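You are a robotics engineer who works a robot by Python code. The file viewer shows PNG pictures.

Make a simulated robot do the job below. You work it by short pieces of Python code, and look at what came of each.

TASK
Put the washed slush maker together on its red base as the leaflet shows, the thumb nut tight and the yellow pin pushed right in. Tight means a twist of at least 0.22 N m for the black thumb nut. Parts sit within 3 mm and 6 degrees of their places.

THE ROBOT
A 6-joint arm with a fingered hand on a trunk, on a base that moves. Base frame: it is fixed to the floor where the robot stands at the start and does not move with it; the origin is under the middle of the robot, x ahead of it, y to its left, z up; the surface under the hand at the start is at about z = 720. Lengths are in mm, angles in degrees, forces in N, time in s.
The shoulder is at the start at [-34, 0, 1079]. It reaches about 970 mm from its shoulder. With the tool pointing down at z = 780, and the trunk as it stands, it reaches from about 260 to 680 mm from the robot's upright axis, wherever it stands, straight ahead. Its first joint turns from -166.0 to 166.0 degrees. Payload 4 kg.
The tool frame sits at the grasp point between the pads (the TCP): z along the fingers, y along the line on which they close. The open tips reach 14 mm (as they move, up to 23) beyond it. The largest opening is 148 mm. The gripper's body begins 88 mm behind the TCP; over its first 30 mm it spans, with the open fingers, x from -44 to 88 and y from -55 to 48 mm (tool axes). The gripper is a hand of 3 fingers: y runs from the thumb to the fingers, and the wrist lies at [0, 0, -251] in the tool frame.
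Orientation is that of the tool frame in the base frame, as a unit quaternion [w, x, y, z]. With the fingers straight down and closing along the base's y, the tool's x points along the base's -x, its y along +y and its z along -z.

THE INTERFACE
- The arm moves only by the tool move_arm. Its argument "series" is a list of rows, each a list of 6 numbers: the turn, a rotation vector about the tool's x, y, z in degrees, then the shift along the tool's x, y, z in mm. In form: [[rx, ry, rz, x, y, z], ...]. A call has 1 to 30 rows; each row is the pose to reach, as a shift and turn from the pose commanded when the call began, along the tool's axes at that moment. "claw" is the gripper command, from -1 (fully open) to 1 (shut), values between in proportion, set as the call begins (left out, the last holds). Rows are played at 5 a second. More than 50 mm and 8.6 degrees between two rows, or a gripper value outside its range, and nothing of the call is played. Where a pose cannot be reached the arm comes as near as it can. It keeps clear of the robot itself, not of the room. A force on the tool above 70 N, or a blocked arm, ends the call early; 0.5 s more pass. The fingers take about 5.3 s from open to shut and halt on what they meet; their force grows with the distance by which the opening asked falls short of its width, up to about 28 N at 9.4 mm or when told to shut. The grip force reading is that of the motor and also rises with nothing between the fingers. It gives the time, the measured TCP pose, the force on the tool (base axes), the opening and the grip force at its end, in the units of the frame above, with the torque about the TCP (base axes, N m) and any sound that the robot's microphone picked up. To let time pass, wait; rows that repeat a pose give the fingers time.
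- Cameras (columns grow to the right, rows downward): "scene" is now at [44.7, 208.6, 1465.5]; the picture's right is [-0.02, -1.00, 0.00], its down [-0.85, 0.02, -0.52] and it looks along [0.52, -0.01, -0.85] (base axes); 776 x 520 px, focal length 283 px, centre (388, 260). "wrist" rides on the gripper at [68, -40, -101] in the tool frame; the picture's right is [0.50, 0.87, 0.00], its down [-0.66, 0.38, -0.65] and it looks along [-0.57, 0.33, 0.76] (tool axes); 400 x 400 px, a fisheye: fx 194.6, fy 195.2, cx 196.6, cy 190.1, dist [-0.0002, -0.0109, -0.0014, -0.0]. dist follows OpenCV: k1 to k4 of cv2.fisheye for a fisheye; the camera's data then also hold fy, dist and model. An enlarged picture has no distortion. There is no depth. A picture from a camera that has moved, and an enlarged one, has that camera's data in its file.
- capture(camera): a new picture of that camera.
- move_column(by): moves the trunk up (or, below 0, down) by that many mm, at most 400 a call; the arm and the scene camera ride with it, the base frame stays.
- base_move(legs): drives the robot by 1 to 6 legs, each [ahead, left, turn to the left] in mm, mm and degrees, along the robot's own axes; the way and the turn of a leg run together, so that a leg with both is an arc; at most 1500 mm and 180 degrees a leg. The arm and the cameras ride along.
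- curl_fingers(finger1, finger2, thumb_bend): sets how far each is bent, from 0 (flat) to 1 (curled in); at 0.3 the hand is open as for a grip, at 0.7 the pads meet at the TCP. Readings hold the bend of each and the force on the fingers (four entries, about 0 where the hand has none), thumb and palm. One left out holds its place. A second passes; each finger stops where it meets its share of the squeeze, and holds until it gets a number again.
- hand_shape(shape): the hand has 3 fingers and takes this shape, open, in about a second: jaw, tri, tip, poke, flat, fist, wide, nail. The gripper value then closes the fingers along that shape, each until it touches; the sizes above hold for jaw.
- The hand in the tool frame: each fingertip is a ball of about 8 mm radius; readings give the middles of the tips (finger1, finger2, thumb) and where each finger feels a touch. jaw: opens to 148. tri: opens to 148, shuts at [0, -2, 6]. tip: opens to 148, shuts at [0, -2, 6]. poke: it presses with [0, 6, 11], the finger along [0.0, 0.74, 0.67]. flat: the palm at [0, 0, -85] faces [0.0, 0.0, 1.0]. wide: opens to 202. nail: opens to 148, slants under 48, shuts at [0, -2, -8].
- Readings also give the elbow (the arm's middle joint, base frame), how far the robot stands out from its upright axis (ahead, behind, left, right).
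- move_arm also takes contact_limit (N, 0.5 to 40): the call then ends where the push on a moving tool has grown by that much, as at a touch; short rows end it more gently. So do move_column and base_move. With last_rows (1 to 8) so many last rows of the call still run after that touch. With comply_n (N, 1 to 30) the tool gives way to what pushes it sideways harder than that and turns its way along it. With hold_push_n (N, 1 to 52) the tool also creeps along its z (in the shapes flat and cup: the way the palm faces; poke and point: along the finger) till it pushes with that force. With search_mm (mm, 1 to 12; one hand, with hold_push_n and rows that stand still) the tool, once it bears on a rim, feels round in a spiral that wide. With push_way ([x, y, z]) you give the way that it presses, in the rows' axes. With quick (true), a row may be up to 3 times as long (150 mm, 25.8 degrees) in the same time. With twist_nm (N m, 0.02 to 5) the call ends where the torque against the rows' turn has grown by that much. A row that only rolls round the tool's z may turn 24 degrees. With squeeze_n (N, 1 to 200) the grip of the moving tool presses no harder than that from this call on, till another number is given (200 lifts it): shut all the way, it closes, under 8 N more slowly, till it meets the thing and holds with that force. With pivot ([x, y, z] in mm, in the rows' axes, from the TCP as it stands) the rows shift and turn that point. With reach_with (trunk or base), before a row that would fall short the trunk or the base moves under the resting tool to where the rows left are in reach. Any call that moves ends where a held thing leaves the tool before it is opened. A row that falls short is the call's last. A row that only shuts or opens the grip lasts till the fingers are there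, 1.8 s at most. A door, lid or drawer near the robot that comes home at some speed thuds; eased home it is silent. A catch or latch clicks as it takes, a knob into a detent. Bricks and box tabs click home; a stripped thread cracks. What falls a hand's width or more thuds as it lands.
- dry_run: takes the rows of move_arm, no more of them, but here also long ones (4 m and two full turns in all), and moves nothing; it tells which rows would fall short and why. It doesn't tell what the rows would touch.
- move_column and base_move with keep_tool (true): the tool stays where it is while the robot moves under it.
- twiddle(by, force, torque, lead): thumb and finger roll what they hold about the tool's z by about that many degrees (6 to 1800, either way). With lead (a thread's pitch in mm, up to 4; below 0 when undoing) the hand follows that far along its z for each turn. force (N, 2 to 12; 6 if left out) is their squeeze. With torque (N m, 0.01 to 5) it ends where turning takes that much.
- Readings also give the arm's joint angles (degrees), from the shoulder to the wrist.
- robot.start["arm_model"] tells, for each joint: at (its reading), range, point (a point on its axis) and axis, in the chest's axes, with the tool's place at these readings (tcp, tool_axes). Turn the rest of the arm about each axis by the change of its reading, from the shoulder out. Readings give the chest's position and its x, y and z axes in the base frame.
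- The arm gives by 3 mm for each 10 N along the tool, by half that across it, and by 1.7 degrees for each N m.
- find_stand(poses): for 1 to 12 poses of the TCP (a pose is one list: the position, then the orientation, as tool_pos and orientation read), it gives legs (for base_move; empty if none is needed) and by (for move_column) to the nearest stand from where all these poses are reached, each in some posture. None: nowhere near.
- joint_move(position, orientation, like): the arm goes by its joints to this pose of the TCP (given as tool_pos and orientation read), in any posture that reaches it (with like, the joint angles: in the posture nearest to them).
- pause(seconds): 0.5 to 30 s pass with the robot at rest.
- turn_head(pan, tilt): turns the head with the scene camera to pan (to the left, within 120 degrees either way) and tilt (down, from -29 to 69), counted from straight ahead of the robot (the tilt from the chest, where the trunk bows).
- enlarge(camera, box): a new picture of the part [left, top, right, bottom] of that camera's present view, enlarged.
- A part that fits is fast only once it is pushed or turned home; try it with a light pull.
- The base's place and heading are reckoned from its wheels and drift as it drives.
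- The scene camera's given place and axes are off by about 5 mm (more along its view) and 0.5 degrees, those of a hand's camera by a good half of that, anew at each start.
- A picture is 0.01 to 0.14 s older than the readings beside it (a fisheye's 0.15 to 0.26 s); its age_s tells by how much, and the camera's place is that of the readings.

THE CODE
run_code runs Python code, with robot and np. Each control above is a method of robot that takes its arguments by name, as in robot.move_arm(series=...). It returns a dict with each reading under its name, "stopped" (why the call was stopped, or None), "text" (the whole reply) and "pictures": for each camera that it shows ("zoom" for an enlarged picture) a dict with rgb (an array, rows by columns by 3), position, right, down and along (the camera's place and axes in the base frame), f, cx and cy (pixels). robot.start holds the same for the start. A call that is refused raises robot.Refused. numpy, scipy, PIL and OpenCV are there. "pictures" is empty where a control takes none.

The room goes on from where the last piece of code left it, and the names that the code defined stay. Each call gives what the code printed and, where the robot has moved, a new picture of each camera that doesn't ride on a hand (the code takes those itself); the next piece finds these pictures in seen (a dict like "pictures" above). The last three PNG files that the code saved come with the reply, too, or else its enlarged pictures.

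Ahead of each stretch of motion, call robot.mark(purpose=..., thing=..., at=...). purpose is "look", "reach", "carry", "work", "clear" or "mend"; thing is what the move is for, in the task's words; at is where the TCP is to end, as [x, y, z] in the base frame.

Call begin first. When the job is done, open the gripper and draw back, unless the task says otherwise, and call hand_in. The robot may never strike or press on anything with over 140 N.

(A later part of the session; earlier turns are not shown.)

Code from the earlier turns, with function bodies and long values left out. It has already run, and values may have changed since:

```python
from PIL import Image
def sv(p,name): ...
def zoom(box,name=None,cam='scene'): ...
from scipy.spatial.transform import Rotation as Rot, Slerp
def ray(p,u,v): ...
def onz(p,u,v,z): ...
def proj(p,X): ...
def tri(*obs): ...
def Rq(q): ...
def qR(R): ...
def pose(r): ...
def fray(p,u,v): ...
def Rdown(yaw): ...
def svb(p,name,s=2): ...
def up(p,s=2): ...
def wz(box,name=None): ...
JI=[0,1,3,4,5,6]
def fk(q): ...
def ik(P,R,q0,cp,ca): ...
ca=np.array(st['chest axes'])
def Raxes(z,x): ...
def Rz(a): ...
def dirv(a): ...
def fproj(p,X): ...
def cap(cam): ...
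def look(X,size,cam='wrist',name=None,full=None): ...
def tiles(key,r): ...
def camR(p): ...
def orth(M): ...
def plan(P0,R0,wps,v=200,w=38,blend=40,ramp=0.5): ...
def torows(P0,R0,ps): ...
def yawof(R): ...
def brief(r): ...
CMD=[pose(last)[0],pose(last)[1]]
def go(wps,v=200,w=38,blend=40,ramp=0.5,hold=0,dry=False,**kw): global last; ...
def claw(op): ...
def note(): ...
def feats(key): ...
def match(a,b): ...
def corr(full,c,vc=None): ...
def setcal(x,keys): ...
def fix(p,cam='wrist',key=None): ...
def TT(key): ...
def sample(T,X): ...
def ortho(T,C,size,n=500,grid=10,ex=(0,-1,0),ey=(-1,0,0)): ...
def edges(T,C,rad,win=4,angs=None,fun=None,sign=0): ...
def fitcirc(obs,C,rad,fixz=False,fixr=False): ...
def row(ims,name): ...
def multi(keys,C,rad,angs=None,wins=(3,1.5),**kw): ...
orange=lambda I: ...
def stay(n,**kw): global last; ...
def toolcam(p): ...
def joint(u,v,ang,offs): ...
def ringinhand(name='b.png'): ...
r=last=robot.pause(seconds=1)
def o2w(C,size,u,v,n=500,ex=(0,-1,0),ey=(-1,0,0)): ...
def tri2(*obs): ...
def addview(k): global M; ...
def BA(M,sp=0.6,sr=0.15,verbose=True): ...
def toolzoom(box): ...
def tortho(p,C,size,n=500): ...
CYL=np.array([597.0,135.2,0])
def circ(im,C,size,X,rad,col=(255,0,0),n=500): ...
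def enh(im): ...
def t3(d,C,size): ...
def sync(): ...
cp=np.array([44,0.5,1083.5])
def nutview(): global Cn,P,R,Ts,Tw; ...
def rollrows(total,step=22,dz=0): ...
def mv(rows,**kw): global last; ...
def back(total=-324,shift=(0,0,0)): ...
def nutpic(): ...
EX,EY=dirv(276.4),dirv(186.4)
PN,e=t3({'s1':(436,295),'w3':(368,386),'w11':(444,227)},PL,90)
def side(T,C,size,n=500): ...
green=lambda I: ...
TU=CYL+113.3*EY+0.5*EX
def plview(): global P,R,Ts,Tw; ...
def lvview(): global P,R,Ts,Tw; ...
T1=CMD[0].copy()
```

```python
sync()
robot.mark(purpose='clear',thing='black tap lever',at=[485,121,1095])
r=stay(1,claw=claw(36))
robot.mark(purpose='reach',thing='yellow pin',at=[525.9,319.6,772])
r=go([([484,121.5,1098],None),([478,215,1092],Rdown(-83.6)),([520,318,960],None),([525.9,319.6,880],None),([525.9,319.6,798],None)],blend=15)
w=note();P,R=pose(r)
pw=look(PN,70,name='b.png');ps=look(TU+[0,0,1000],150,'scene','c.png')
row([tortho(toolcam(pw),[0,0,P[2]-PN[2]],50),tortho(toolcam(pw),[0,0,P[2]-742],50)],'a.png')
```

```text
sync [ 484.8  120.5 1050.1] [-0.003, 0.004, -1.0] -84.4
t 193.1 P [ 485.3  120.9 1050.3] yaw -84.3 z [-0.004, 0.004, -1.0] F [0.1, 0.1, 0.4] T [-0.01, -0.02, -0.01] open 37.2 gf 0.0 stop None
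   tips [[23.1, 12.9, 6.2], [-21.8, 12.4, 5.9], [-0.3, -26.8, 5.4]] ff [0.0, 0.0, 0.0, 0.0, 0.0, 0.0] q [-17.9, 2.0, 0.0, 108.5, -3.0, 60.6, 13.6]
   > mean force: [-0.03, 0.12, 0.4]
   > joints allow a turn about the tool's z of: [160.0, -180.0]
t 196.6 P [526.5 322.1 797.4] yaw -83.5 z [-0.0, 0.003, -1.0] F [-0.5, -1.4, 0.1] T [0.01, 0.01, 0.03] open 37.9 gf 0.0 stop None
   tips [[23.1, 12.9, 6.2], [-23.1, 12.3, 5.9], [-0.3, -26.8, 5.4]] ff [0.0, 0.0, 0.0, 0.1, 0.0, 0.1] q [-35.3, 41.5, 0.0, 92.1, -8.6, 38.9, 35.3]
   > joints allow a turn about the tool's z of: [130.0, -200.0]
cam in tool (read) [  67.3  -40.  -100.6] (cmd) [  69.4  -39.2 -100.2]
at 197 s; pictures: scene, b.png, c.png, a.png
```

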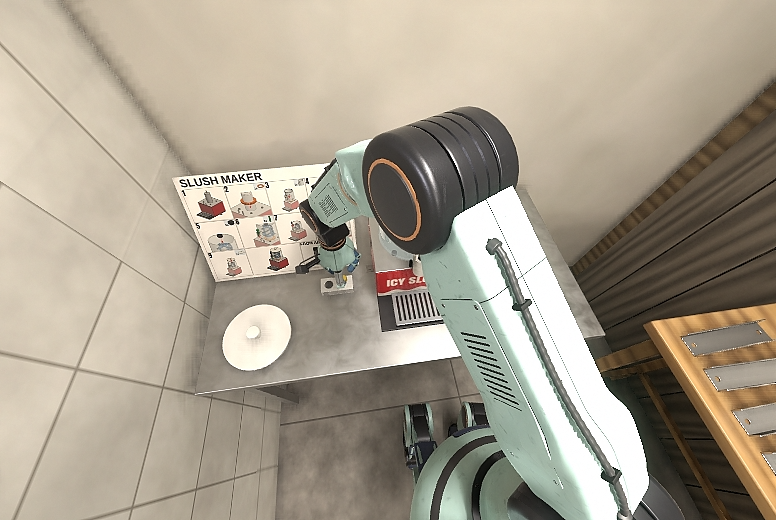

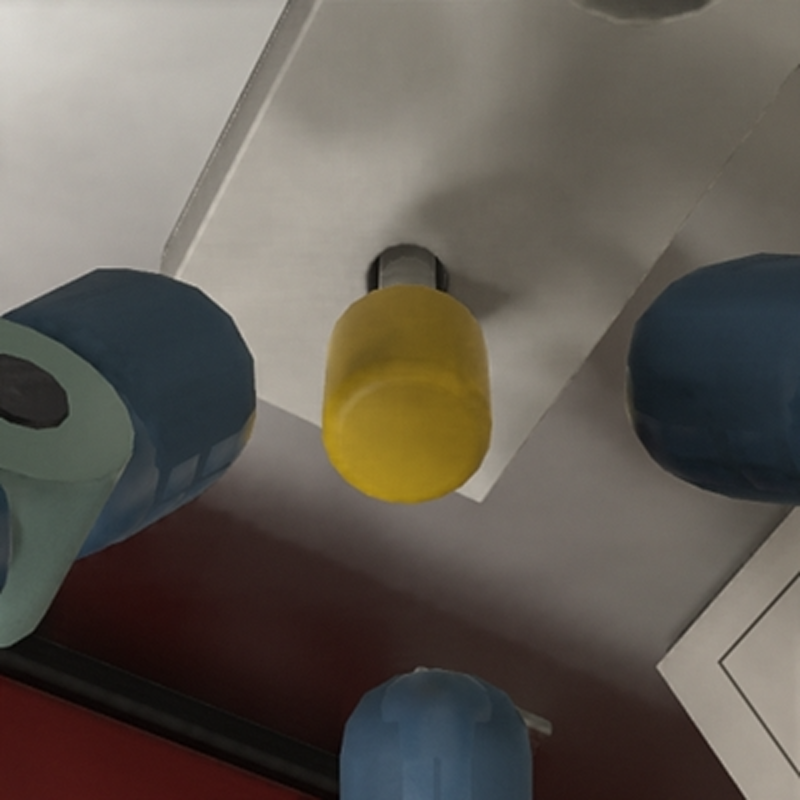

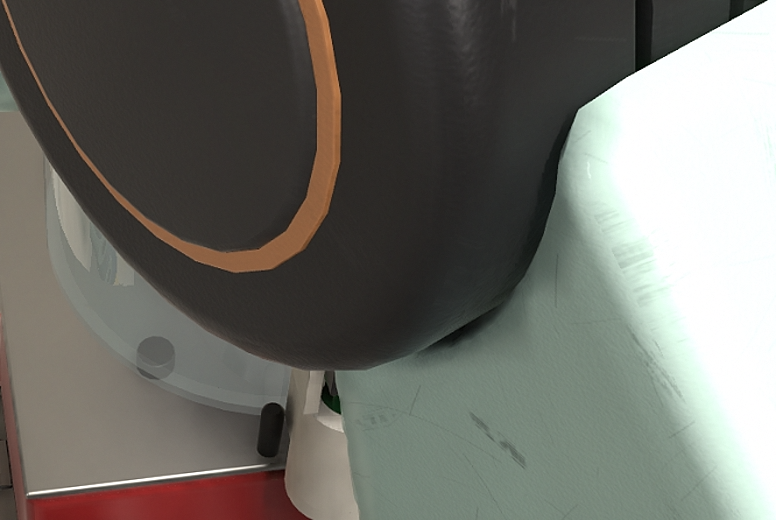

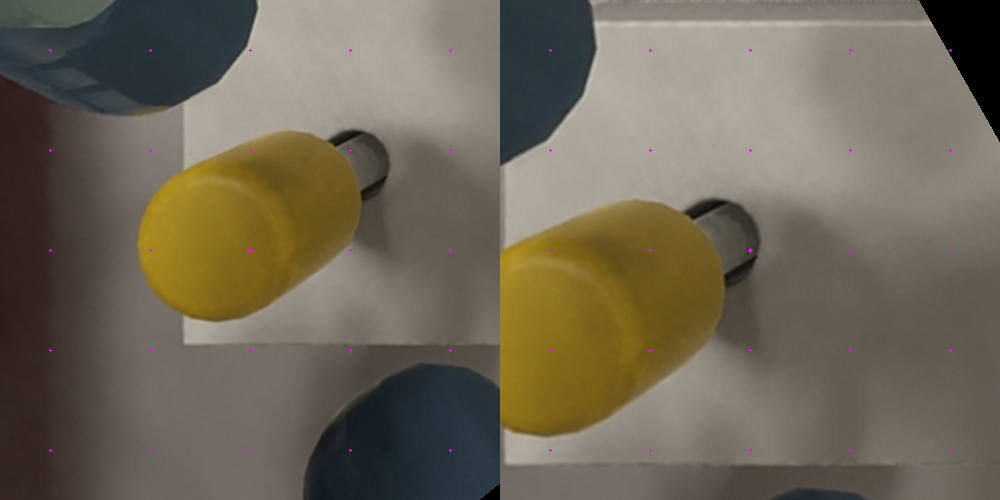

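```python
T1=CMD[0]+R@[-3.1,-0.7,24.5]
r=go([([T1[0],T1[1],T1[2]+14],None),(T1,None)],v=40,blend=5,ramp=0.3,claw=claw(25))
pa=toolzoom([165,135,235,205])
row([tortho(pa,[0,0,0],40),tortho(toolzoom([140,100,260,220]),[0,0,30.5],60)],'a.png');sv(pa,'b.png')
look(PN,110,'scene','c.png');
```

```text
t 198.0 P [526.4 318.6 772.3] yaw -83.7 z [-0.0, 0.003, -1.0] F [0.1, 0.9, -0.9] T [-0.03, 0.01, 0.02] open 24.9 gf 0.0 stop None
   tips [[18.2, 10.1, 5.9], [-18.4, 10.9, 6.5], [-0.6, -22.1, 5.9]] ff [0.0, 0.0, 0.0, 0.0, 0.1, 0.1] q [-34.8, 43.9, 0.0, 92.3, -9.0, 36.3, 35.4]
   > joints allow a turn about the tool's z of: [130.0, -200.0]
at 198 s; pictures: scene, a.png, b.png, c.png
```

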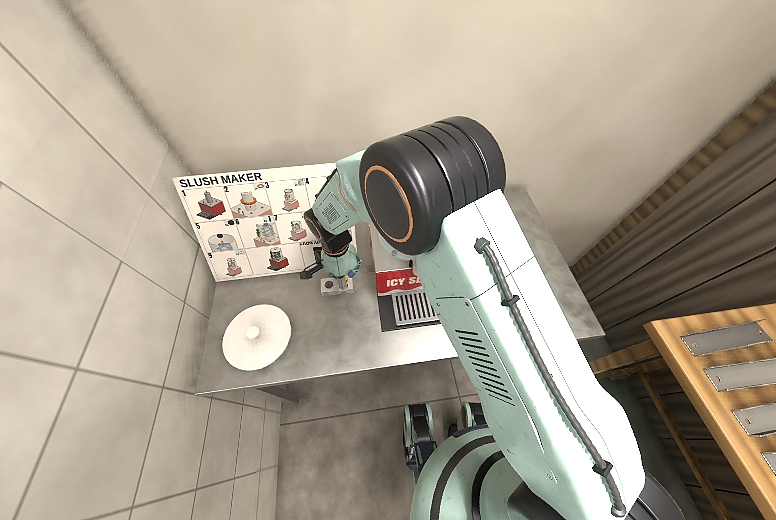

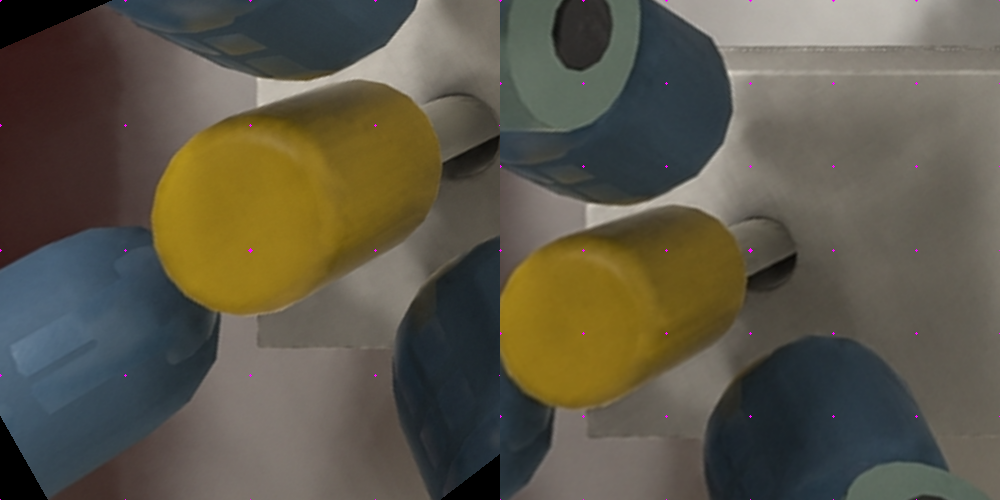

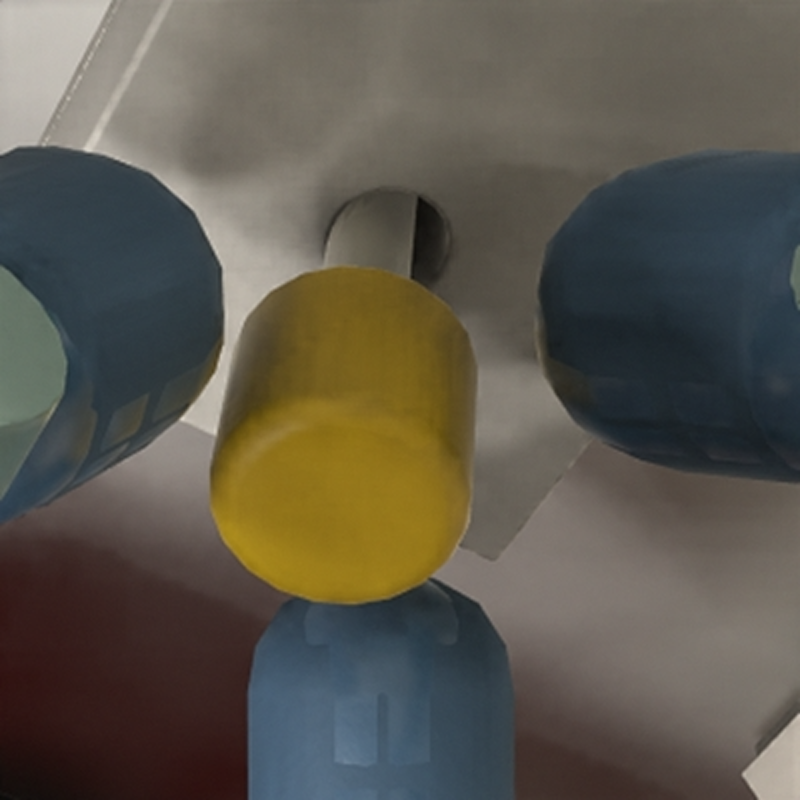

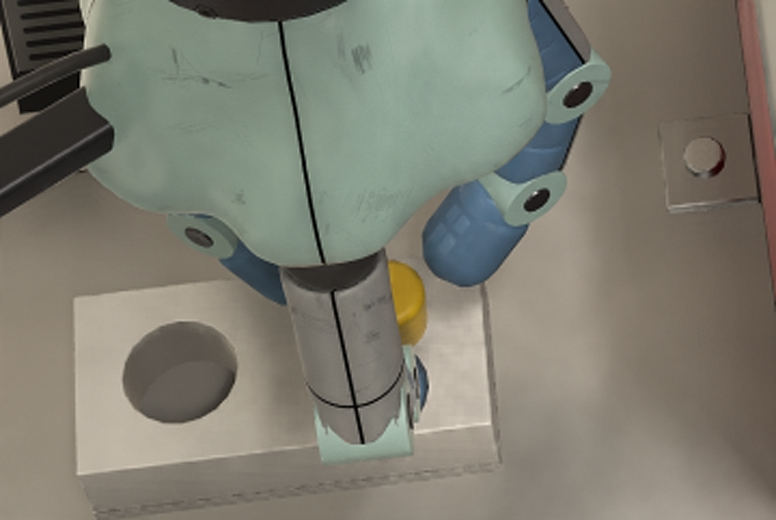

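```python
r=go([(CMD[0]+CMD[1]@[1.1,0.5,0.3],None)],v=10,ramp=0.1)
r=stay(1,claw=1,squeeze_n=16)
PB=[150,105,250,205];pa=toolzoom(PB)
if r['opening']>6 and min(r['finger forces'][i] for i in (0,1,4))>3:
    robot.mark(purpose='carry',thing='yellow pin',at=[505,50,969.6])
    r=go([(CMD[0]+[0,0,42],None)],v=50)
pb=toolzoom(PB)
row([tortho(p,[0,0,z],40) for p,z in ((pa,0),(pb,0),(pb,48))],'a.png');sv(pb,'b.png')
P,R=pose(last);look(P+[0,0,-25],110,'scene','c.png');
```

```text
t 198.4 P [525.  318.9 773.3] yaw -83.7 z [-0.0, 0.003, -1.0] F [-0.5, -0.6, -0.1] T [-0.03, 0.02, -0.01] open 24.9 gf 0.0 stop None
   tips [[18.2, 10.1, 5.9], [-18.4, 10.9, 6.5], [-0.6, -22.1, 5.9]] ff [0.0, 0.1, 0.0, 0.1, 0.0, 0.0] q [-34.9, 43.9, 0.0, 92.1, -9.0, 36.4, 35.5]
   > joints allow a turn about the tool's z of: [130.0, -200.0]
t 199.8 P [525.  318.9 773.1] yaw -83.7 z [-0.0, 0.003, -1.0] F [0.4, -0.1, 0.2] T [-0.01, 0.03, -0.03] open 12.4 gf 16.3 stop None
   tips [[10.2, 5.7, 5.0], [-10.8, 6.1, 4.9], [0.1, -13.2, 4.7]] ff [14.6, 15.1, 0.0, 0.1, 14.6, 0.0] q [-34.9, 44.0, 0.0, 92.1, -9.0, 36.3, 35.5]
   > mean force: [-0.12, 0.15, 0.13]
   > touch: [[5.7, 3.9, 5.2], [-6.5, 3.8, 4.3], [-1.2, -7.9, 4.9]]
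   > joints allow a turn about the tool's z of: [130.0, -200.0]
t 201.6 P [524.5 318.5 814.8] yaw -83.7 z [-0.0, 0.003, -1.0] F [0.2, -0.6, -0.3] T [-0.02, -0.01, 0.0] open 12.4 gf 16.6 stop None
   tips [[10.2, 5.7, 5.0], [-10.8, 6.1, 4.9], [0.1, -13.2, 4.7]] ff [14.6, 15.3, 0.0, 0.0, 14.7, 0.0] q [-35.3, 39.3, 0.0, 92.9, -8.3, 40.2, 35.0]
   > touch: [[5.9, 4.3, 4.6], [-6.8, 4.7, 4.2], [-0.7, -8.3, 5.6]]
   > joints allow a turn about the tool's z of: [130.0, -200.0]
at 202 s; pictures: scene, a.png, b.png, c.png
```

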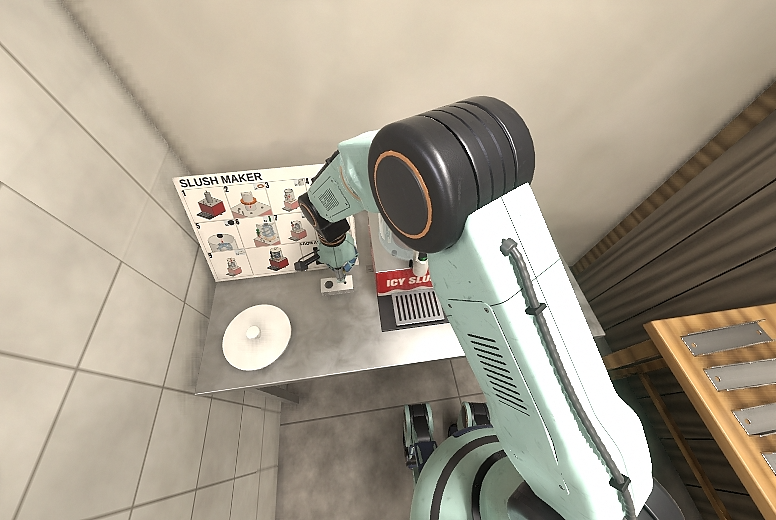

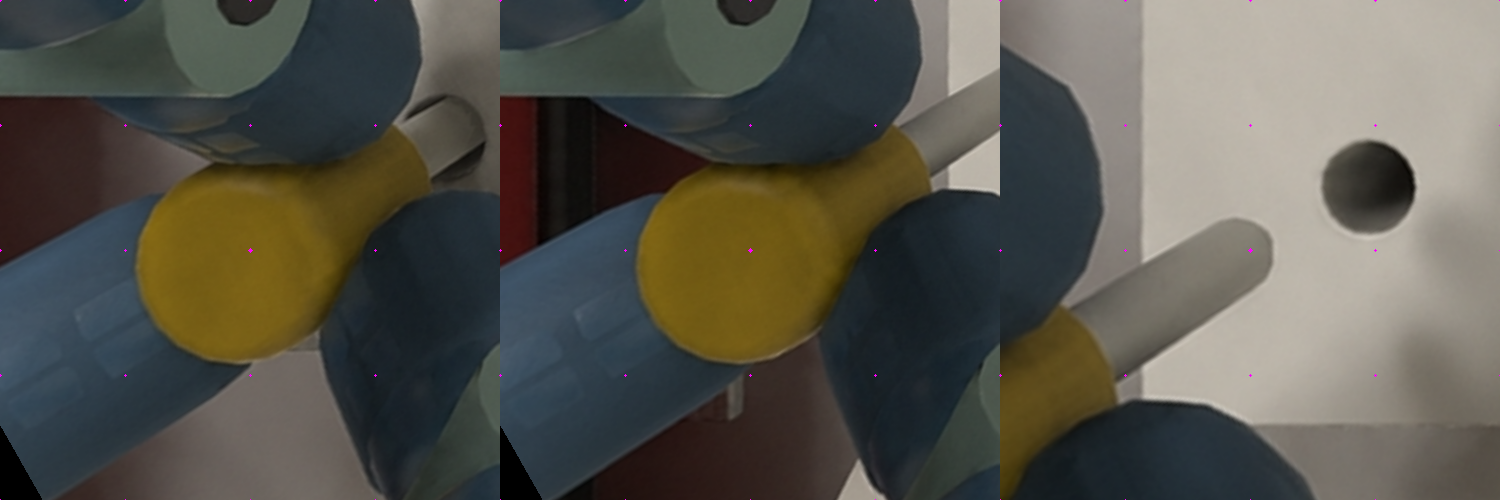

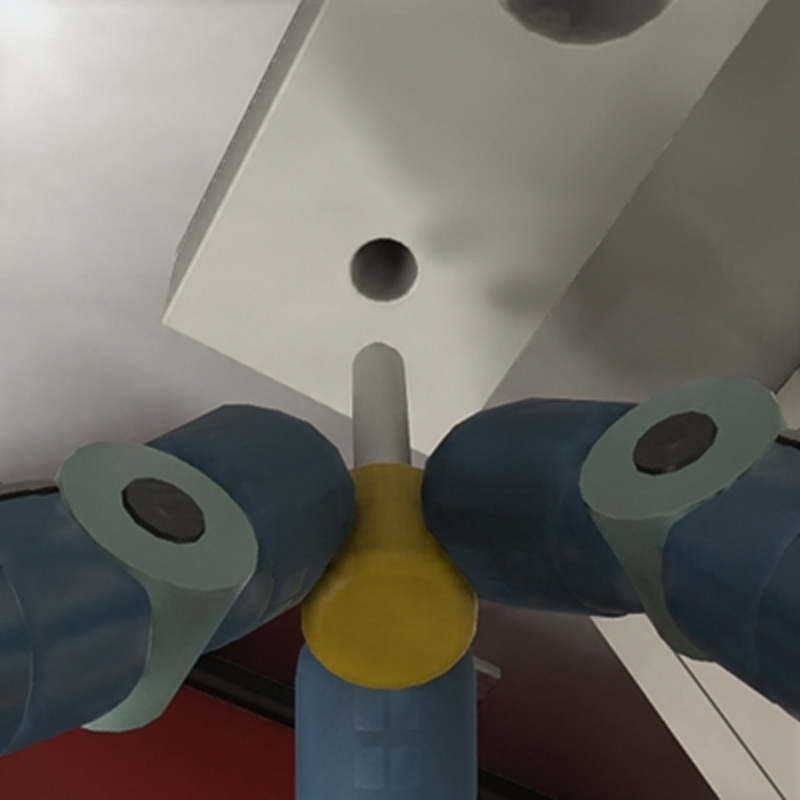

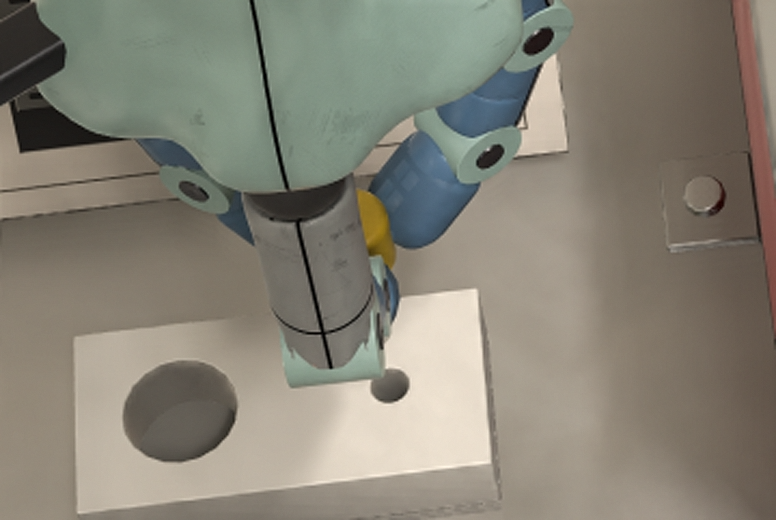

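```python
HO=CYL+100*EY+18.8*EX+[0,0,969.8]
Rins=Raxes(-EX,[0,0,1]);Rv=Rdown(-83.6)
def Rt(a): return Rv@Rot.from_rotvec(Rot.from_matrix(Rv.T@Rins).as_rotvec()*a/90).as_matrix()
WP=[([500,318,880],Rt(3)),([430,280,975],Rt(22)),([398,135,1005],Rt(52)),([425,20,990],Rt(78)),(HO+92*EX+15*EY,Rins),(HO+72*EX,Rins)]
w=note();sync()
go(WP,dry=True,v=170,blend=20)
q=np.array([last['joint angles'][i] for i in JI])
for P_,R_ in plan(CMD[0],CMD[1],WP,170,38,20)[::2]:
    q,e=ik(P_,R_,q,cp,ca);ps_=fk(q)[2];print(P_,q,round(e,1),'wrist',ca.T@ps_[4]+cp)
```

```text
cam in tool (read) [  68.4  -39.  -100.7] (cmd) [  69.2  -40.3 -100.5]
sync [525.  318.  814.3] [-0.0, 0.002, -1.0] -83.6
20 every row is in reach
fingertips at the last pose, as now bent (base frame): [[515.0, 40.0, 983.0], [515.0, 40.0, 961.0], [496.0, 38.0, 972.0]]
[522.8 318.  820.1] [-35.4  38.5  93.5  -8.   40.4  34.7] 0.0 wrist [ 523.   316.2 1070.7]
[505.4 317.8 865.4] [-36.1  31.8  97.6  -5.2  41.8  33.1] 0.0 wrist [ 506.6  307.2 1115.8]
[472.2 302.9 917.8] [-33.8  20.7 107.8   6.6  38.9  21.8] 0.0 wrist [ 477.3  257.2 1164.1]
[436.2 281.9 966.5] [-29.2   9.6 117.9  23.4  38.6   4.4] 0.0 wrist [ 446.   194.4 1201.1]
[418.4 227.4 985.9] [-15.3   3.4 127.1  45.2  44.7 -25.6] 0.0 wrist [ 433.5   92.2 1196.4]
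[404.7 165.4 998.7] [  2.3   3.5 131.9  55.6  59.7 -48.9] 0.0 wrist [ 424.7  -12.9 1173.7]
[ 405.5  103.1 1000.8] [ 18.   12.4 129.6  56.5  76.  -64.1] 0.0 wrist [ 429.4 -110.9 1129.1]
[420.2  40.5 992.7] [ 28.2  26.6 120.7  54.3  91.1 -72.5] 0.0 wrist [ 446.9 -198.2 1064.4]
[466.7  15.4 978. ] [ 28.6  40.  107.5  57.5 102.4 -72.4] 0.0 wrist [ 494.5 -232.8  999.2]
[504.6  28.5 969.8] [ 25.2  45.8 100.1  62.6 106.1 -69.7] 0.0 wrist [ 532.5 -220.6  969.8]
at 202 s; pictures: scene
```

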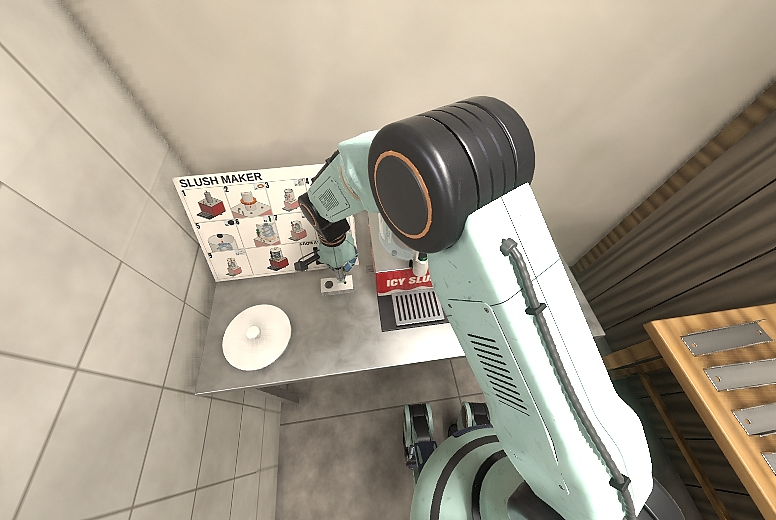

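```python
WP[2]=([386,135,1005],Rt(52));WP[3]=([418,18,990],Rt(78))
r=go(WP,v=170,blend=20,ramp=0.6)
w=note();P,R=pose(r);svb(w,'a.png')
pw=look(HO+15*EX,75,name='b.png');ps=look(HO+20*EX,110,'scene','c.png')
print('tool z',R[:,2].round(3).tolist(),'want',(-EX).round(3).tolist(),'hole in tool',R.T@(HO-P))
```

```text
t 206.1 P [508.5  34.2 970.9] yaw -86.7 z [-0.114, 0.994, -0.004] F [0.3, 0.1, 0.1] T [-0.01, 0.01, 0.0] open 12.4 gf 15.7 stop None
   tips [[10.2, 5.7, 5.0], [-10.8, 6.1, 4.9], [0.1, -13.2, 4.7]] ff [14.7, 15.6, 0.1, 0.0, 14.2, 0.0] q [24.4, 45.5, 0.0, 100.0, 63.2, 105.8, -69.1]
   > touch: [[6.3, 4.4, 5.0], [-6.2, 3.7, 5.4], [-2.0, -7.6, 4.9]]
   > joints allow a turn about the tool's z of: [240.0, -100.0]
cam in tool (read) [  69.8  -38.9 -101.3] (cmd) [  71.3  -37.8 -100.8]
tool z [-0.114, 0.994, -0.004] want [-0.111, 0.994, -0.0] hole in tool [-0.8 -0.6 71.7]
at 206 s; pictures: scene, a.png, b.png, c.png
```

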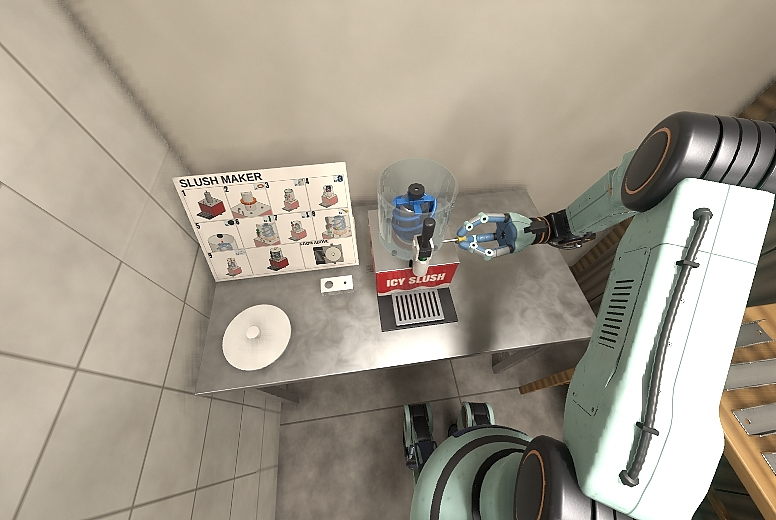

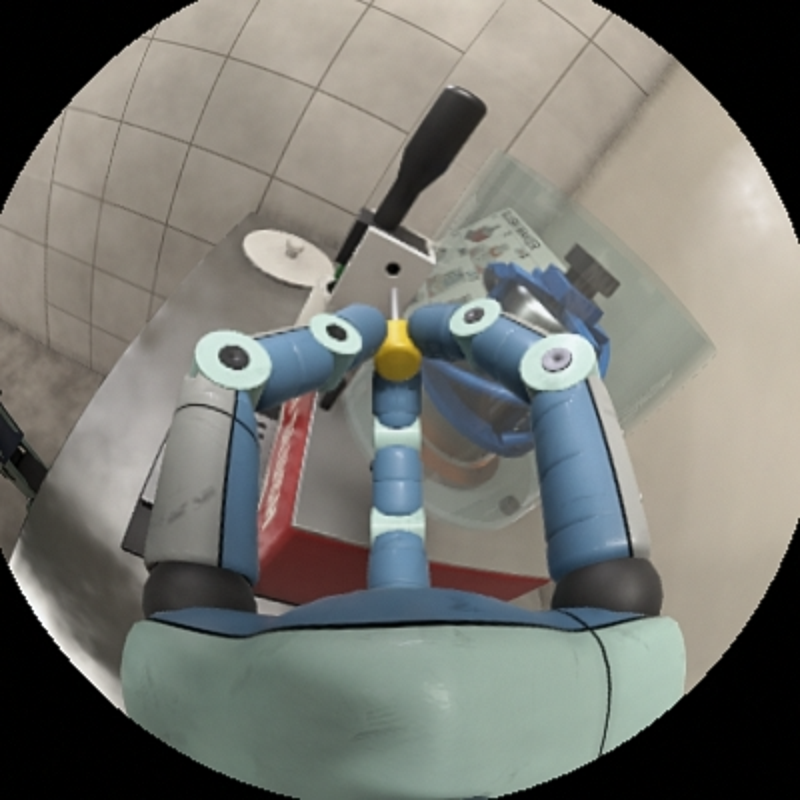

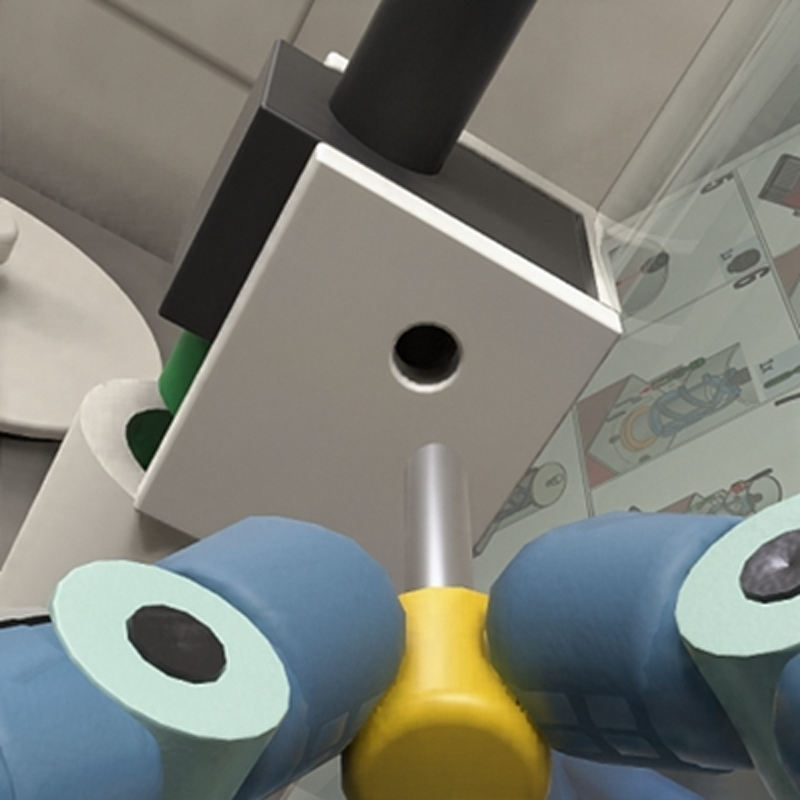

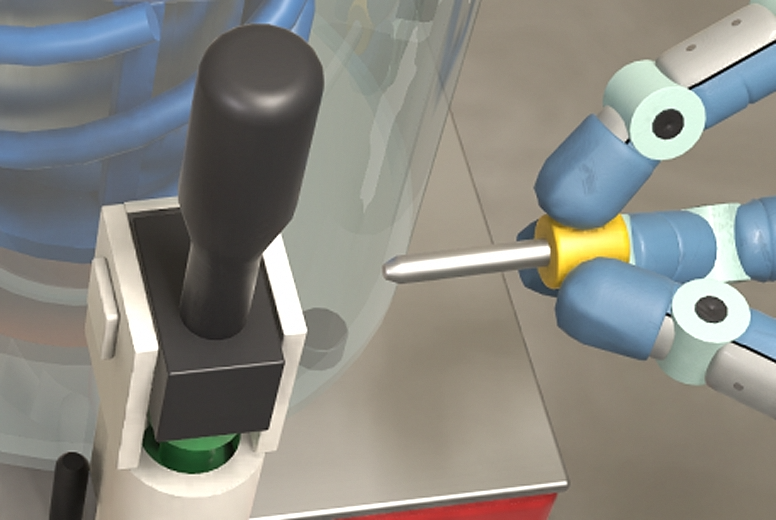

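```python
def pinview(name='a.png'):
    global P,R,pw,ps
    P,R=pose(last);zh=(R.T@(HO-P))[2]
    pw=look(HO+10*EX,70,name='b.png');ps=look(HO+20*EX,110,'scene','c.png');q=toolcam(pw);Ts=[fix(ps,'scene')]
    a=np.concatenate([tortho(q,[0,0,zh],70),tortho(q,[0,0,zh+5.7],70),tortho(q,[0,0,47],25)],1)
    b=np.concatenate([ortho(Ts,HO+30*EX,100,ex=EX,ey=EY),ortho(Ts,HO+30*EX+[0,0,12.7],100,ex=EX,ey=EY),enh(tortho(q,[0,0,zh],25))],1)
    Image.fromarray(np.concatenate([a,b],0)).save(name);print('zh',zh)
pinview()
```

```text
zh 71.71100664816437
at 206 s; pictures: b.png, c.png, a.png
```

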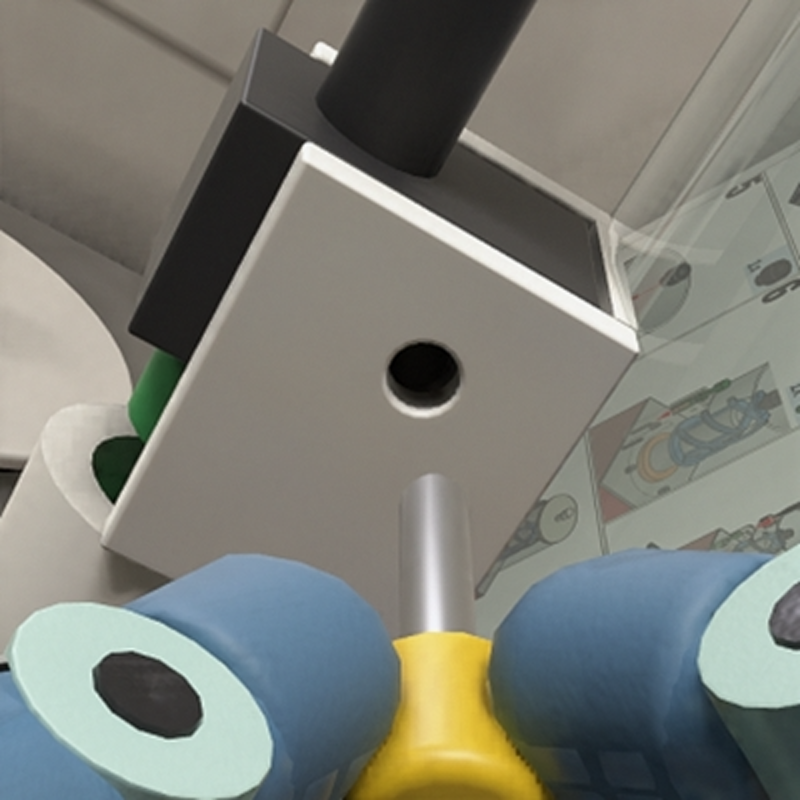

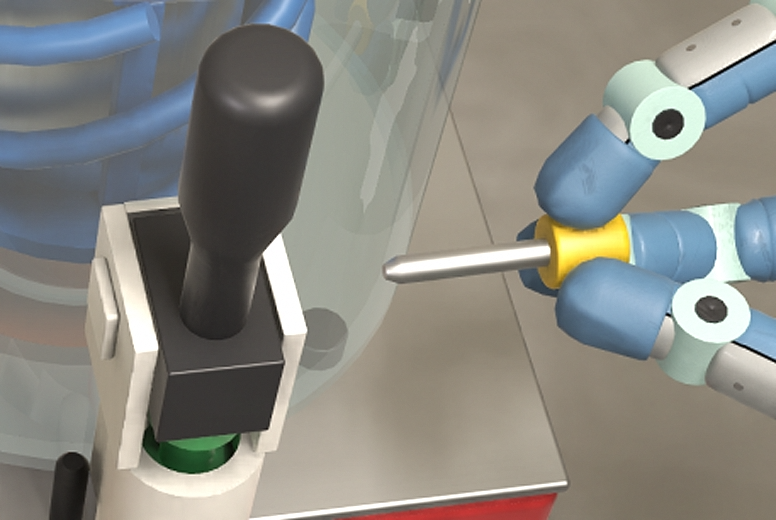

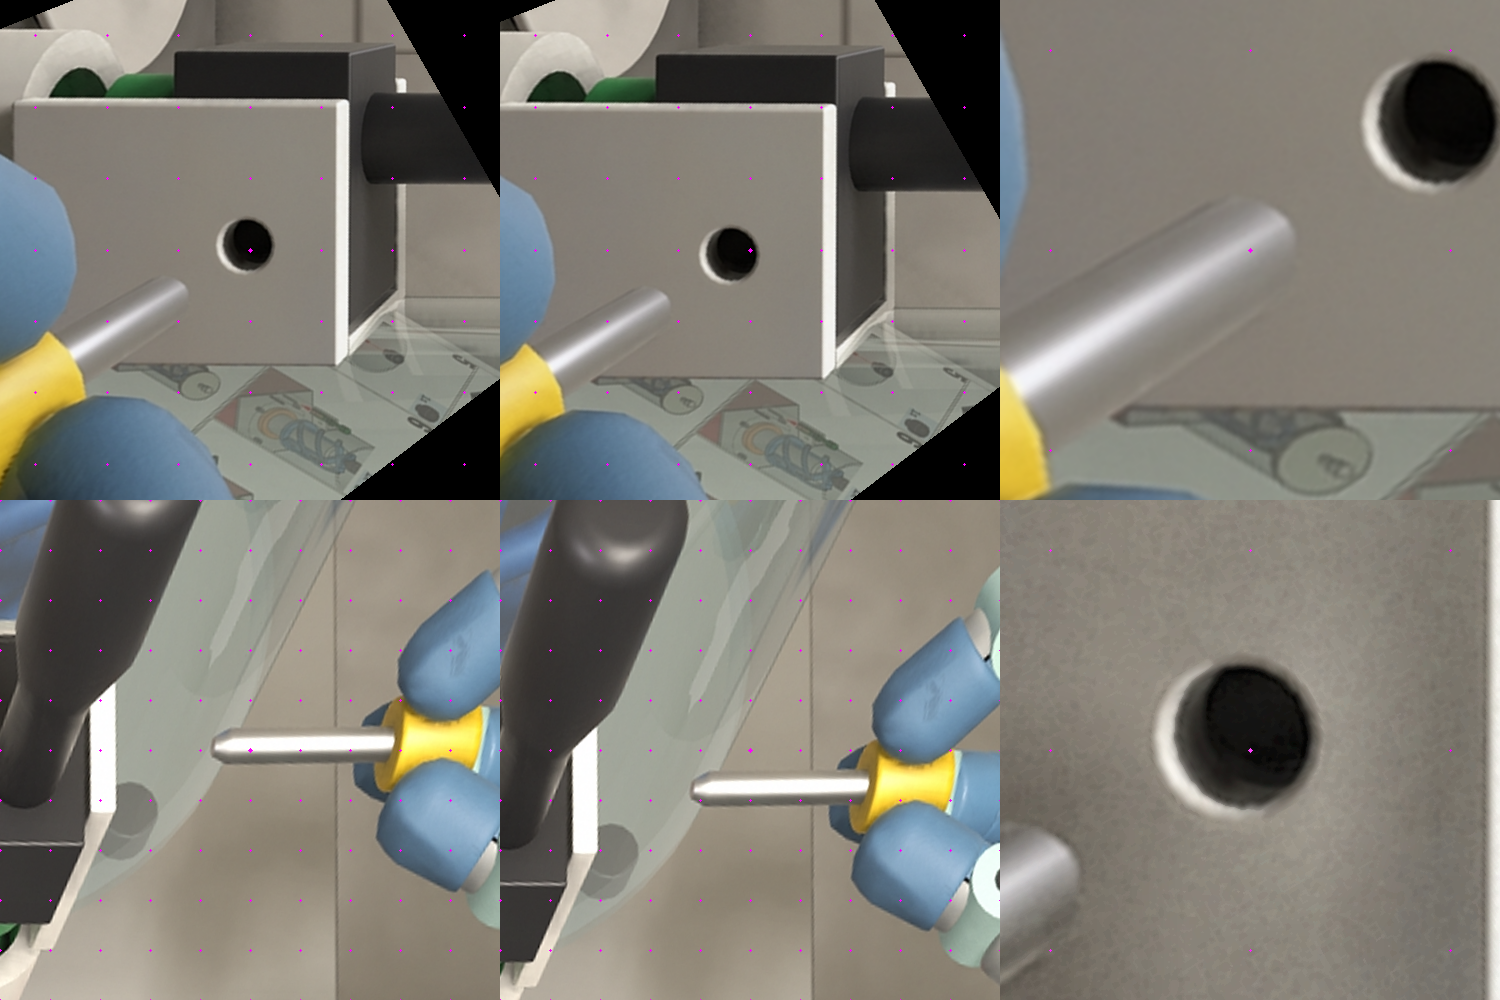

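```python
r=go([(CMD[0]+CMD[1]@[-0.6,-0.45,20],None)],v=30,ramp=0.3)
w=note();pinview()
```

```text
t 207.5 P [505.4  54.4 971. ] yaw -105.2 z [-0.113, 0.994, -0.003] F [-0.1, 0.5, 1.0] T [0.02, 0.01, -0.01] open 12.4 gf 16.3 stop None
   tips [[10.2, 5.7, 5.0], [-10.8, 6.1, 4.9], [0.1, -13.2, 4.7]] ff [14.7, 15.7, 0.0, 0.1, 14.1, 0.0] q [22.5, 44.6, 0.0, 102.3, 64.6, 104.1, -69.9]
   > touch: [[6.1, 4.3, 5.7], [-7.1, 3.6, 5.1], [-0.8, -7.8, 5.6]]
   > joints allow a turn about the tool's z of: [240.0, -100.0]
cam in tool (read) [  68.8  -39.2 -101.3] (cmd) [  70.9  -38.6 -100.5]
zh 51.28910328395496
at 207 s; pictures: scene, b.png, c.png, a.png
```

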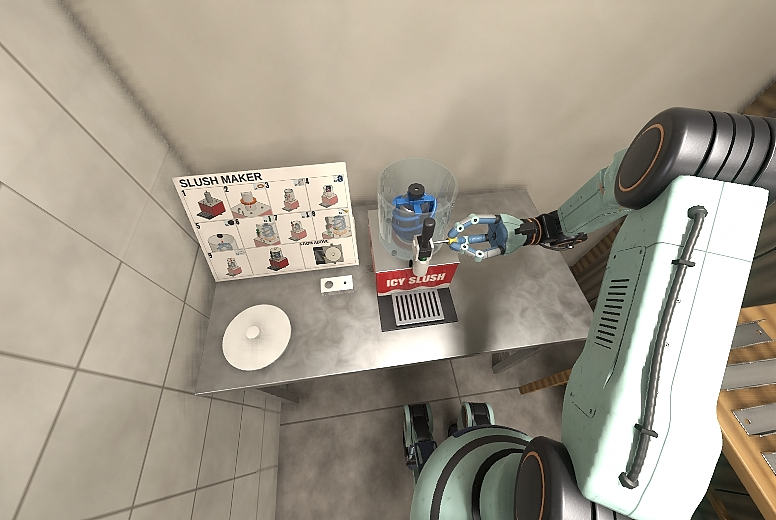

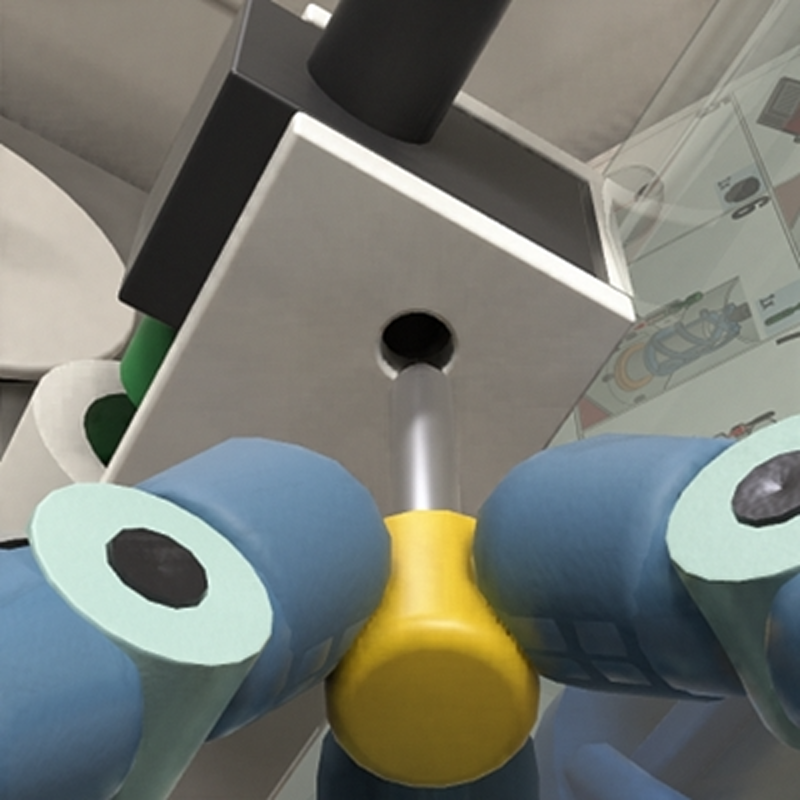

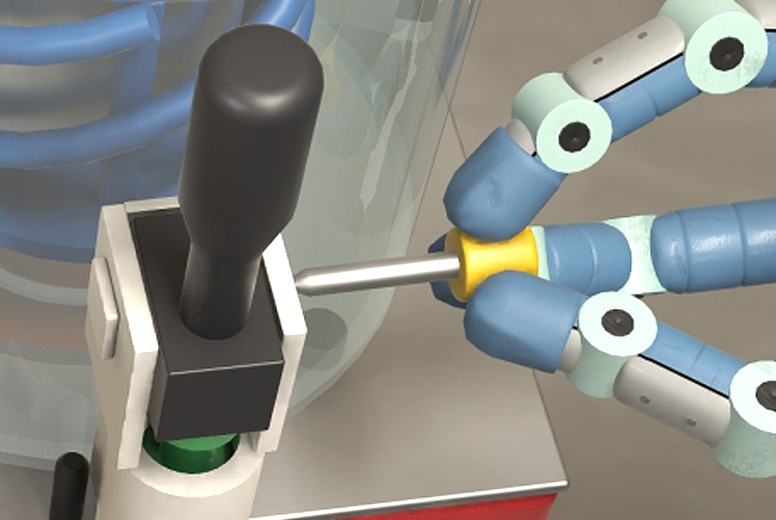

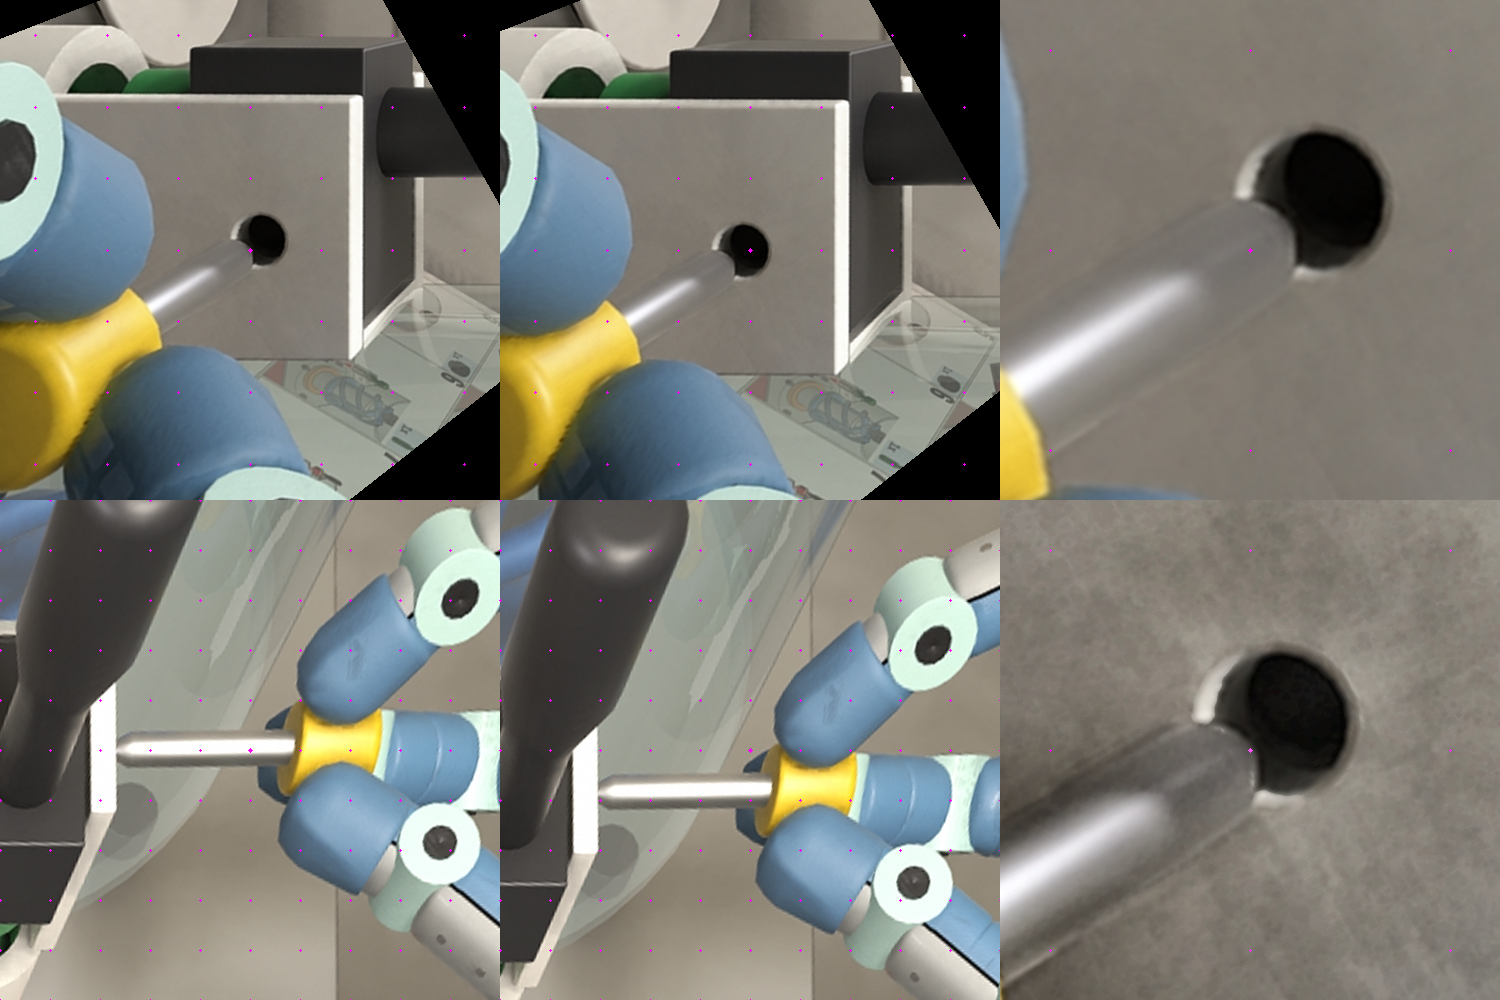

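```python
robot.mark(purpose='work',thing='yellow pin',at=[float(a) for a in HO+13*EX])
T1=CMD[0]+CMD[1]@[0.6,-0.6,0];RC=CMD[1].copy()
r=go([(T1+RC@[0,0,3],None),(T1+RC@[0,0,38],None)],v=14,blend=1,ramp=0.2,contact_limit=6)
w=note();pinview()
```

```text
t 210.9 P [501.6  91.7 971.6] yaw -86.7 z [-0.114, 0.994, -0.004] F [0.4, -1.5, 0.0] T [0.01, 0.0, 0.05] open 12.5 gf 15.9 stop None
   tips [[10.2, 5.7, 5.0], [-11.9, 5.6, 4.9], [0.1, -13.2, 4.7]] ff [15.5, 15.8, 0.0, 0.1, 14.8, 0.1] q [18.7, 43.0, 0.0, 106.2, 67.5, 101.4, -71.2]
   > touch: [[5.9, 3.7, 6.1], [-6.8, 4.5, 4.7], [-0.7, -7.7, 4.4]]
   > joints allow a turn about the tool's z of: [240.0, -100.0]
cam in tool (read) [  68.9  -39.5 -100.9] (cmd) [  71.1  -37.9 -100.5]
zh 13.802597593119405
at 211 s; pictures: scene, b.png, c.png, a.png
```

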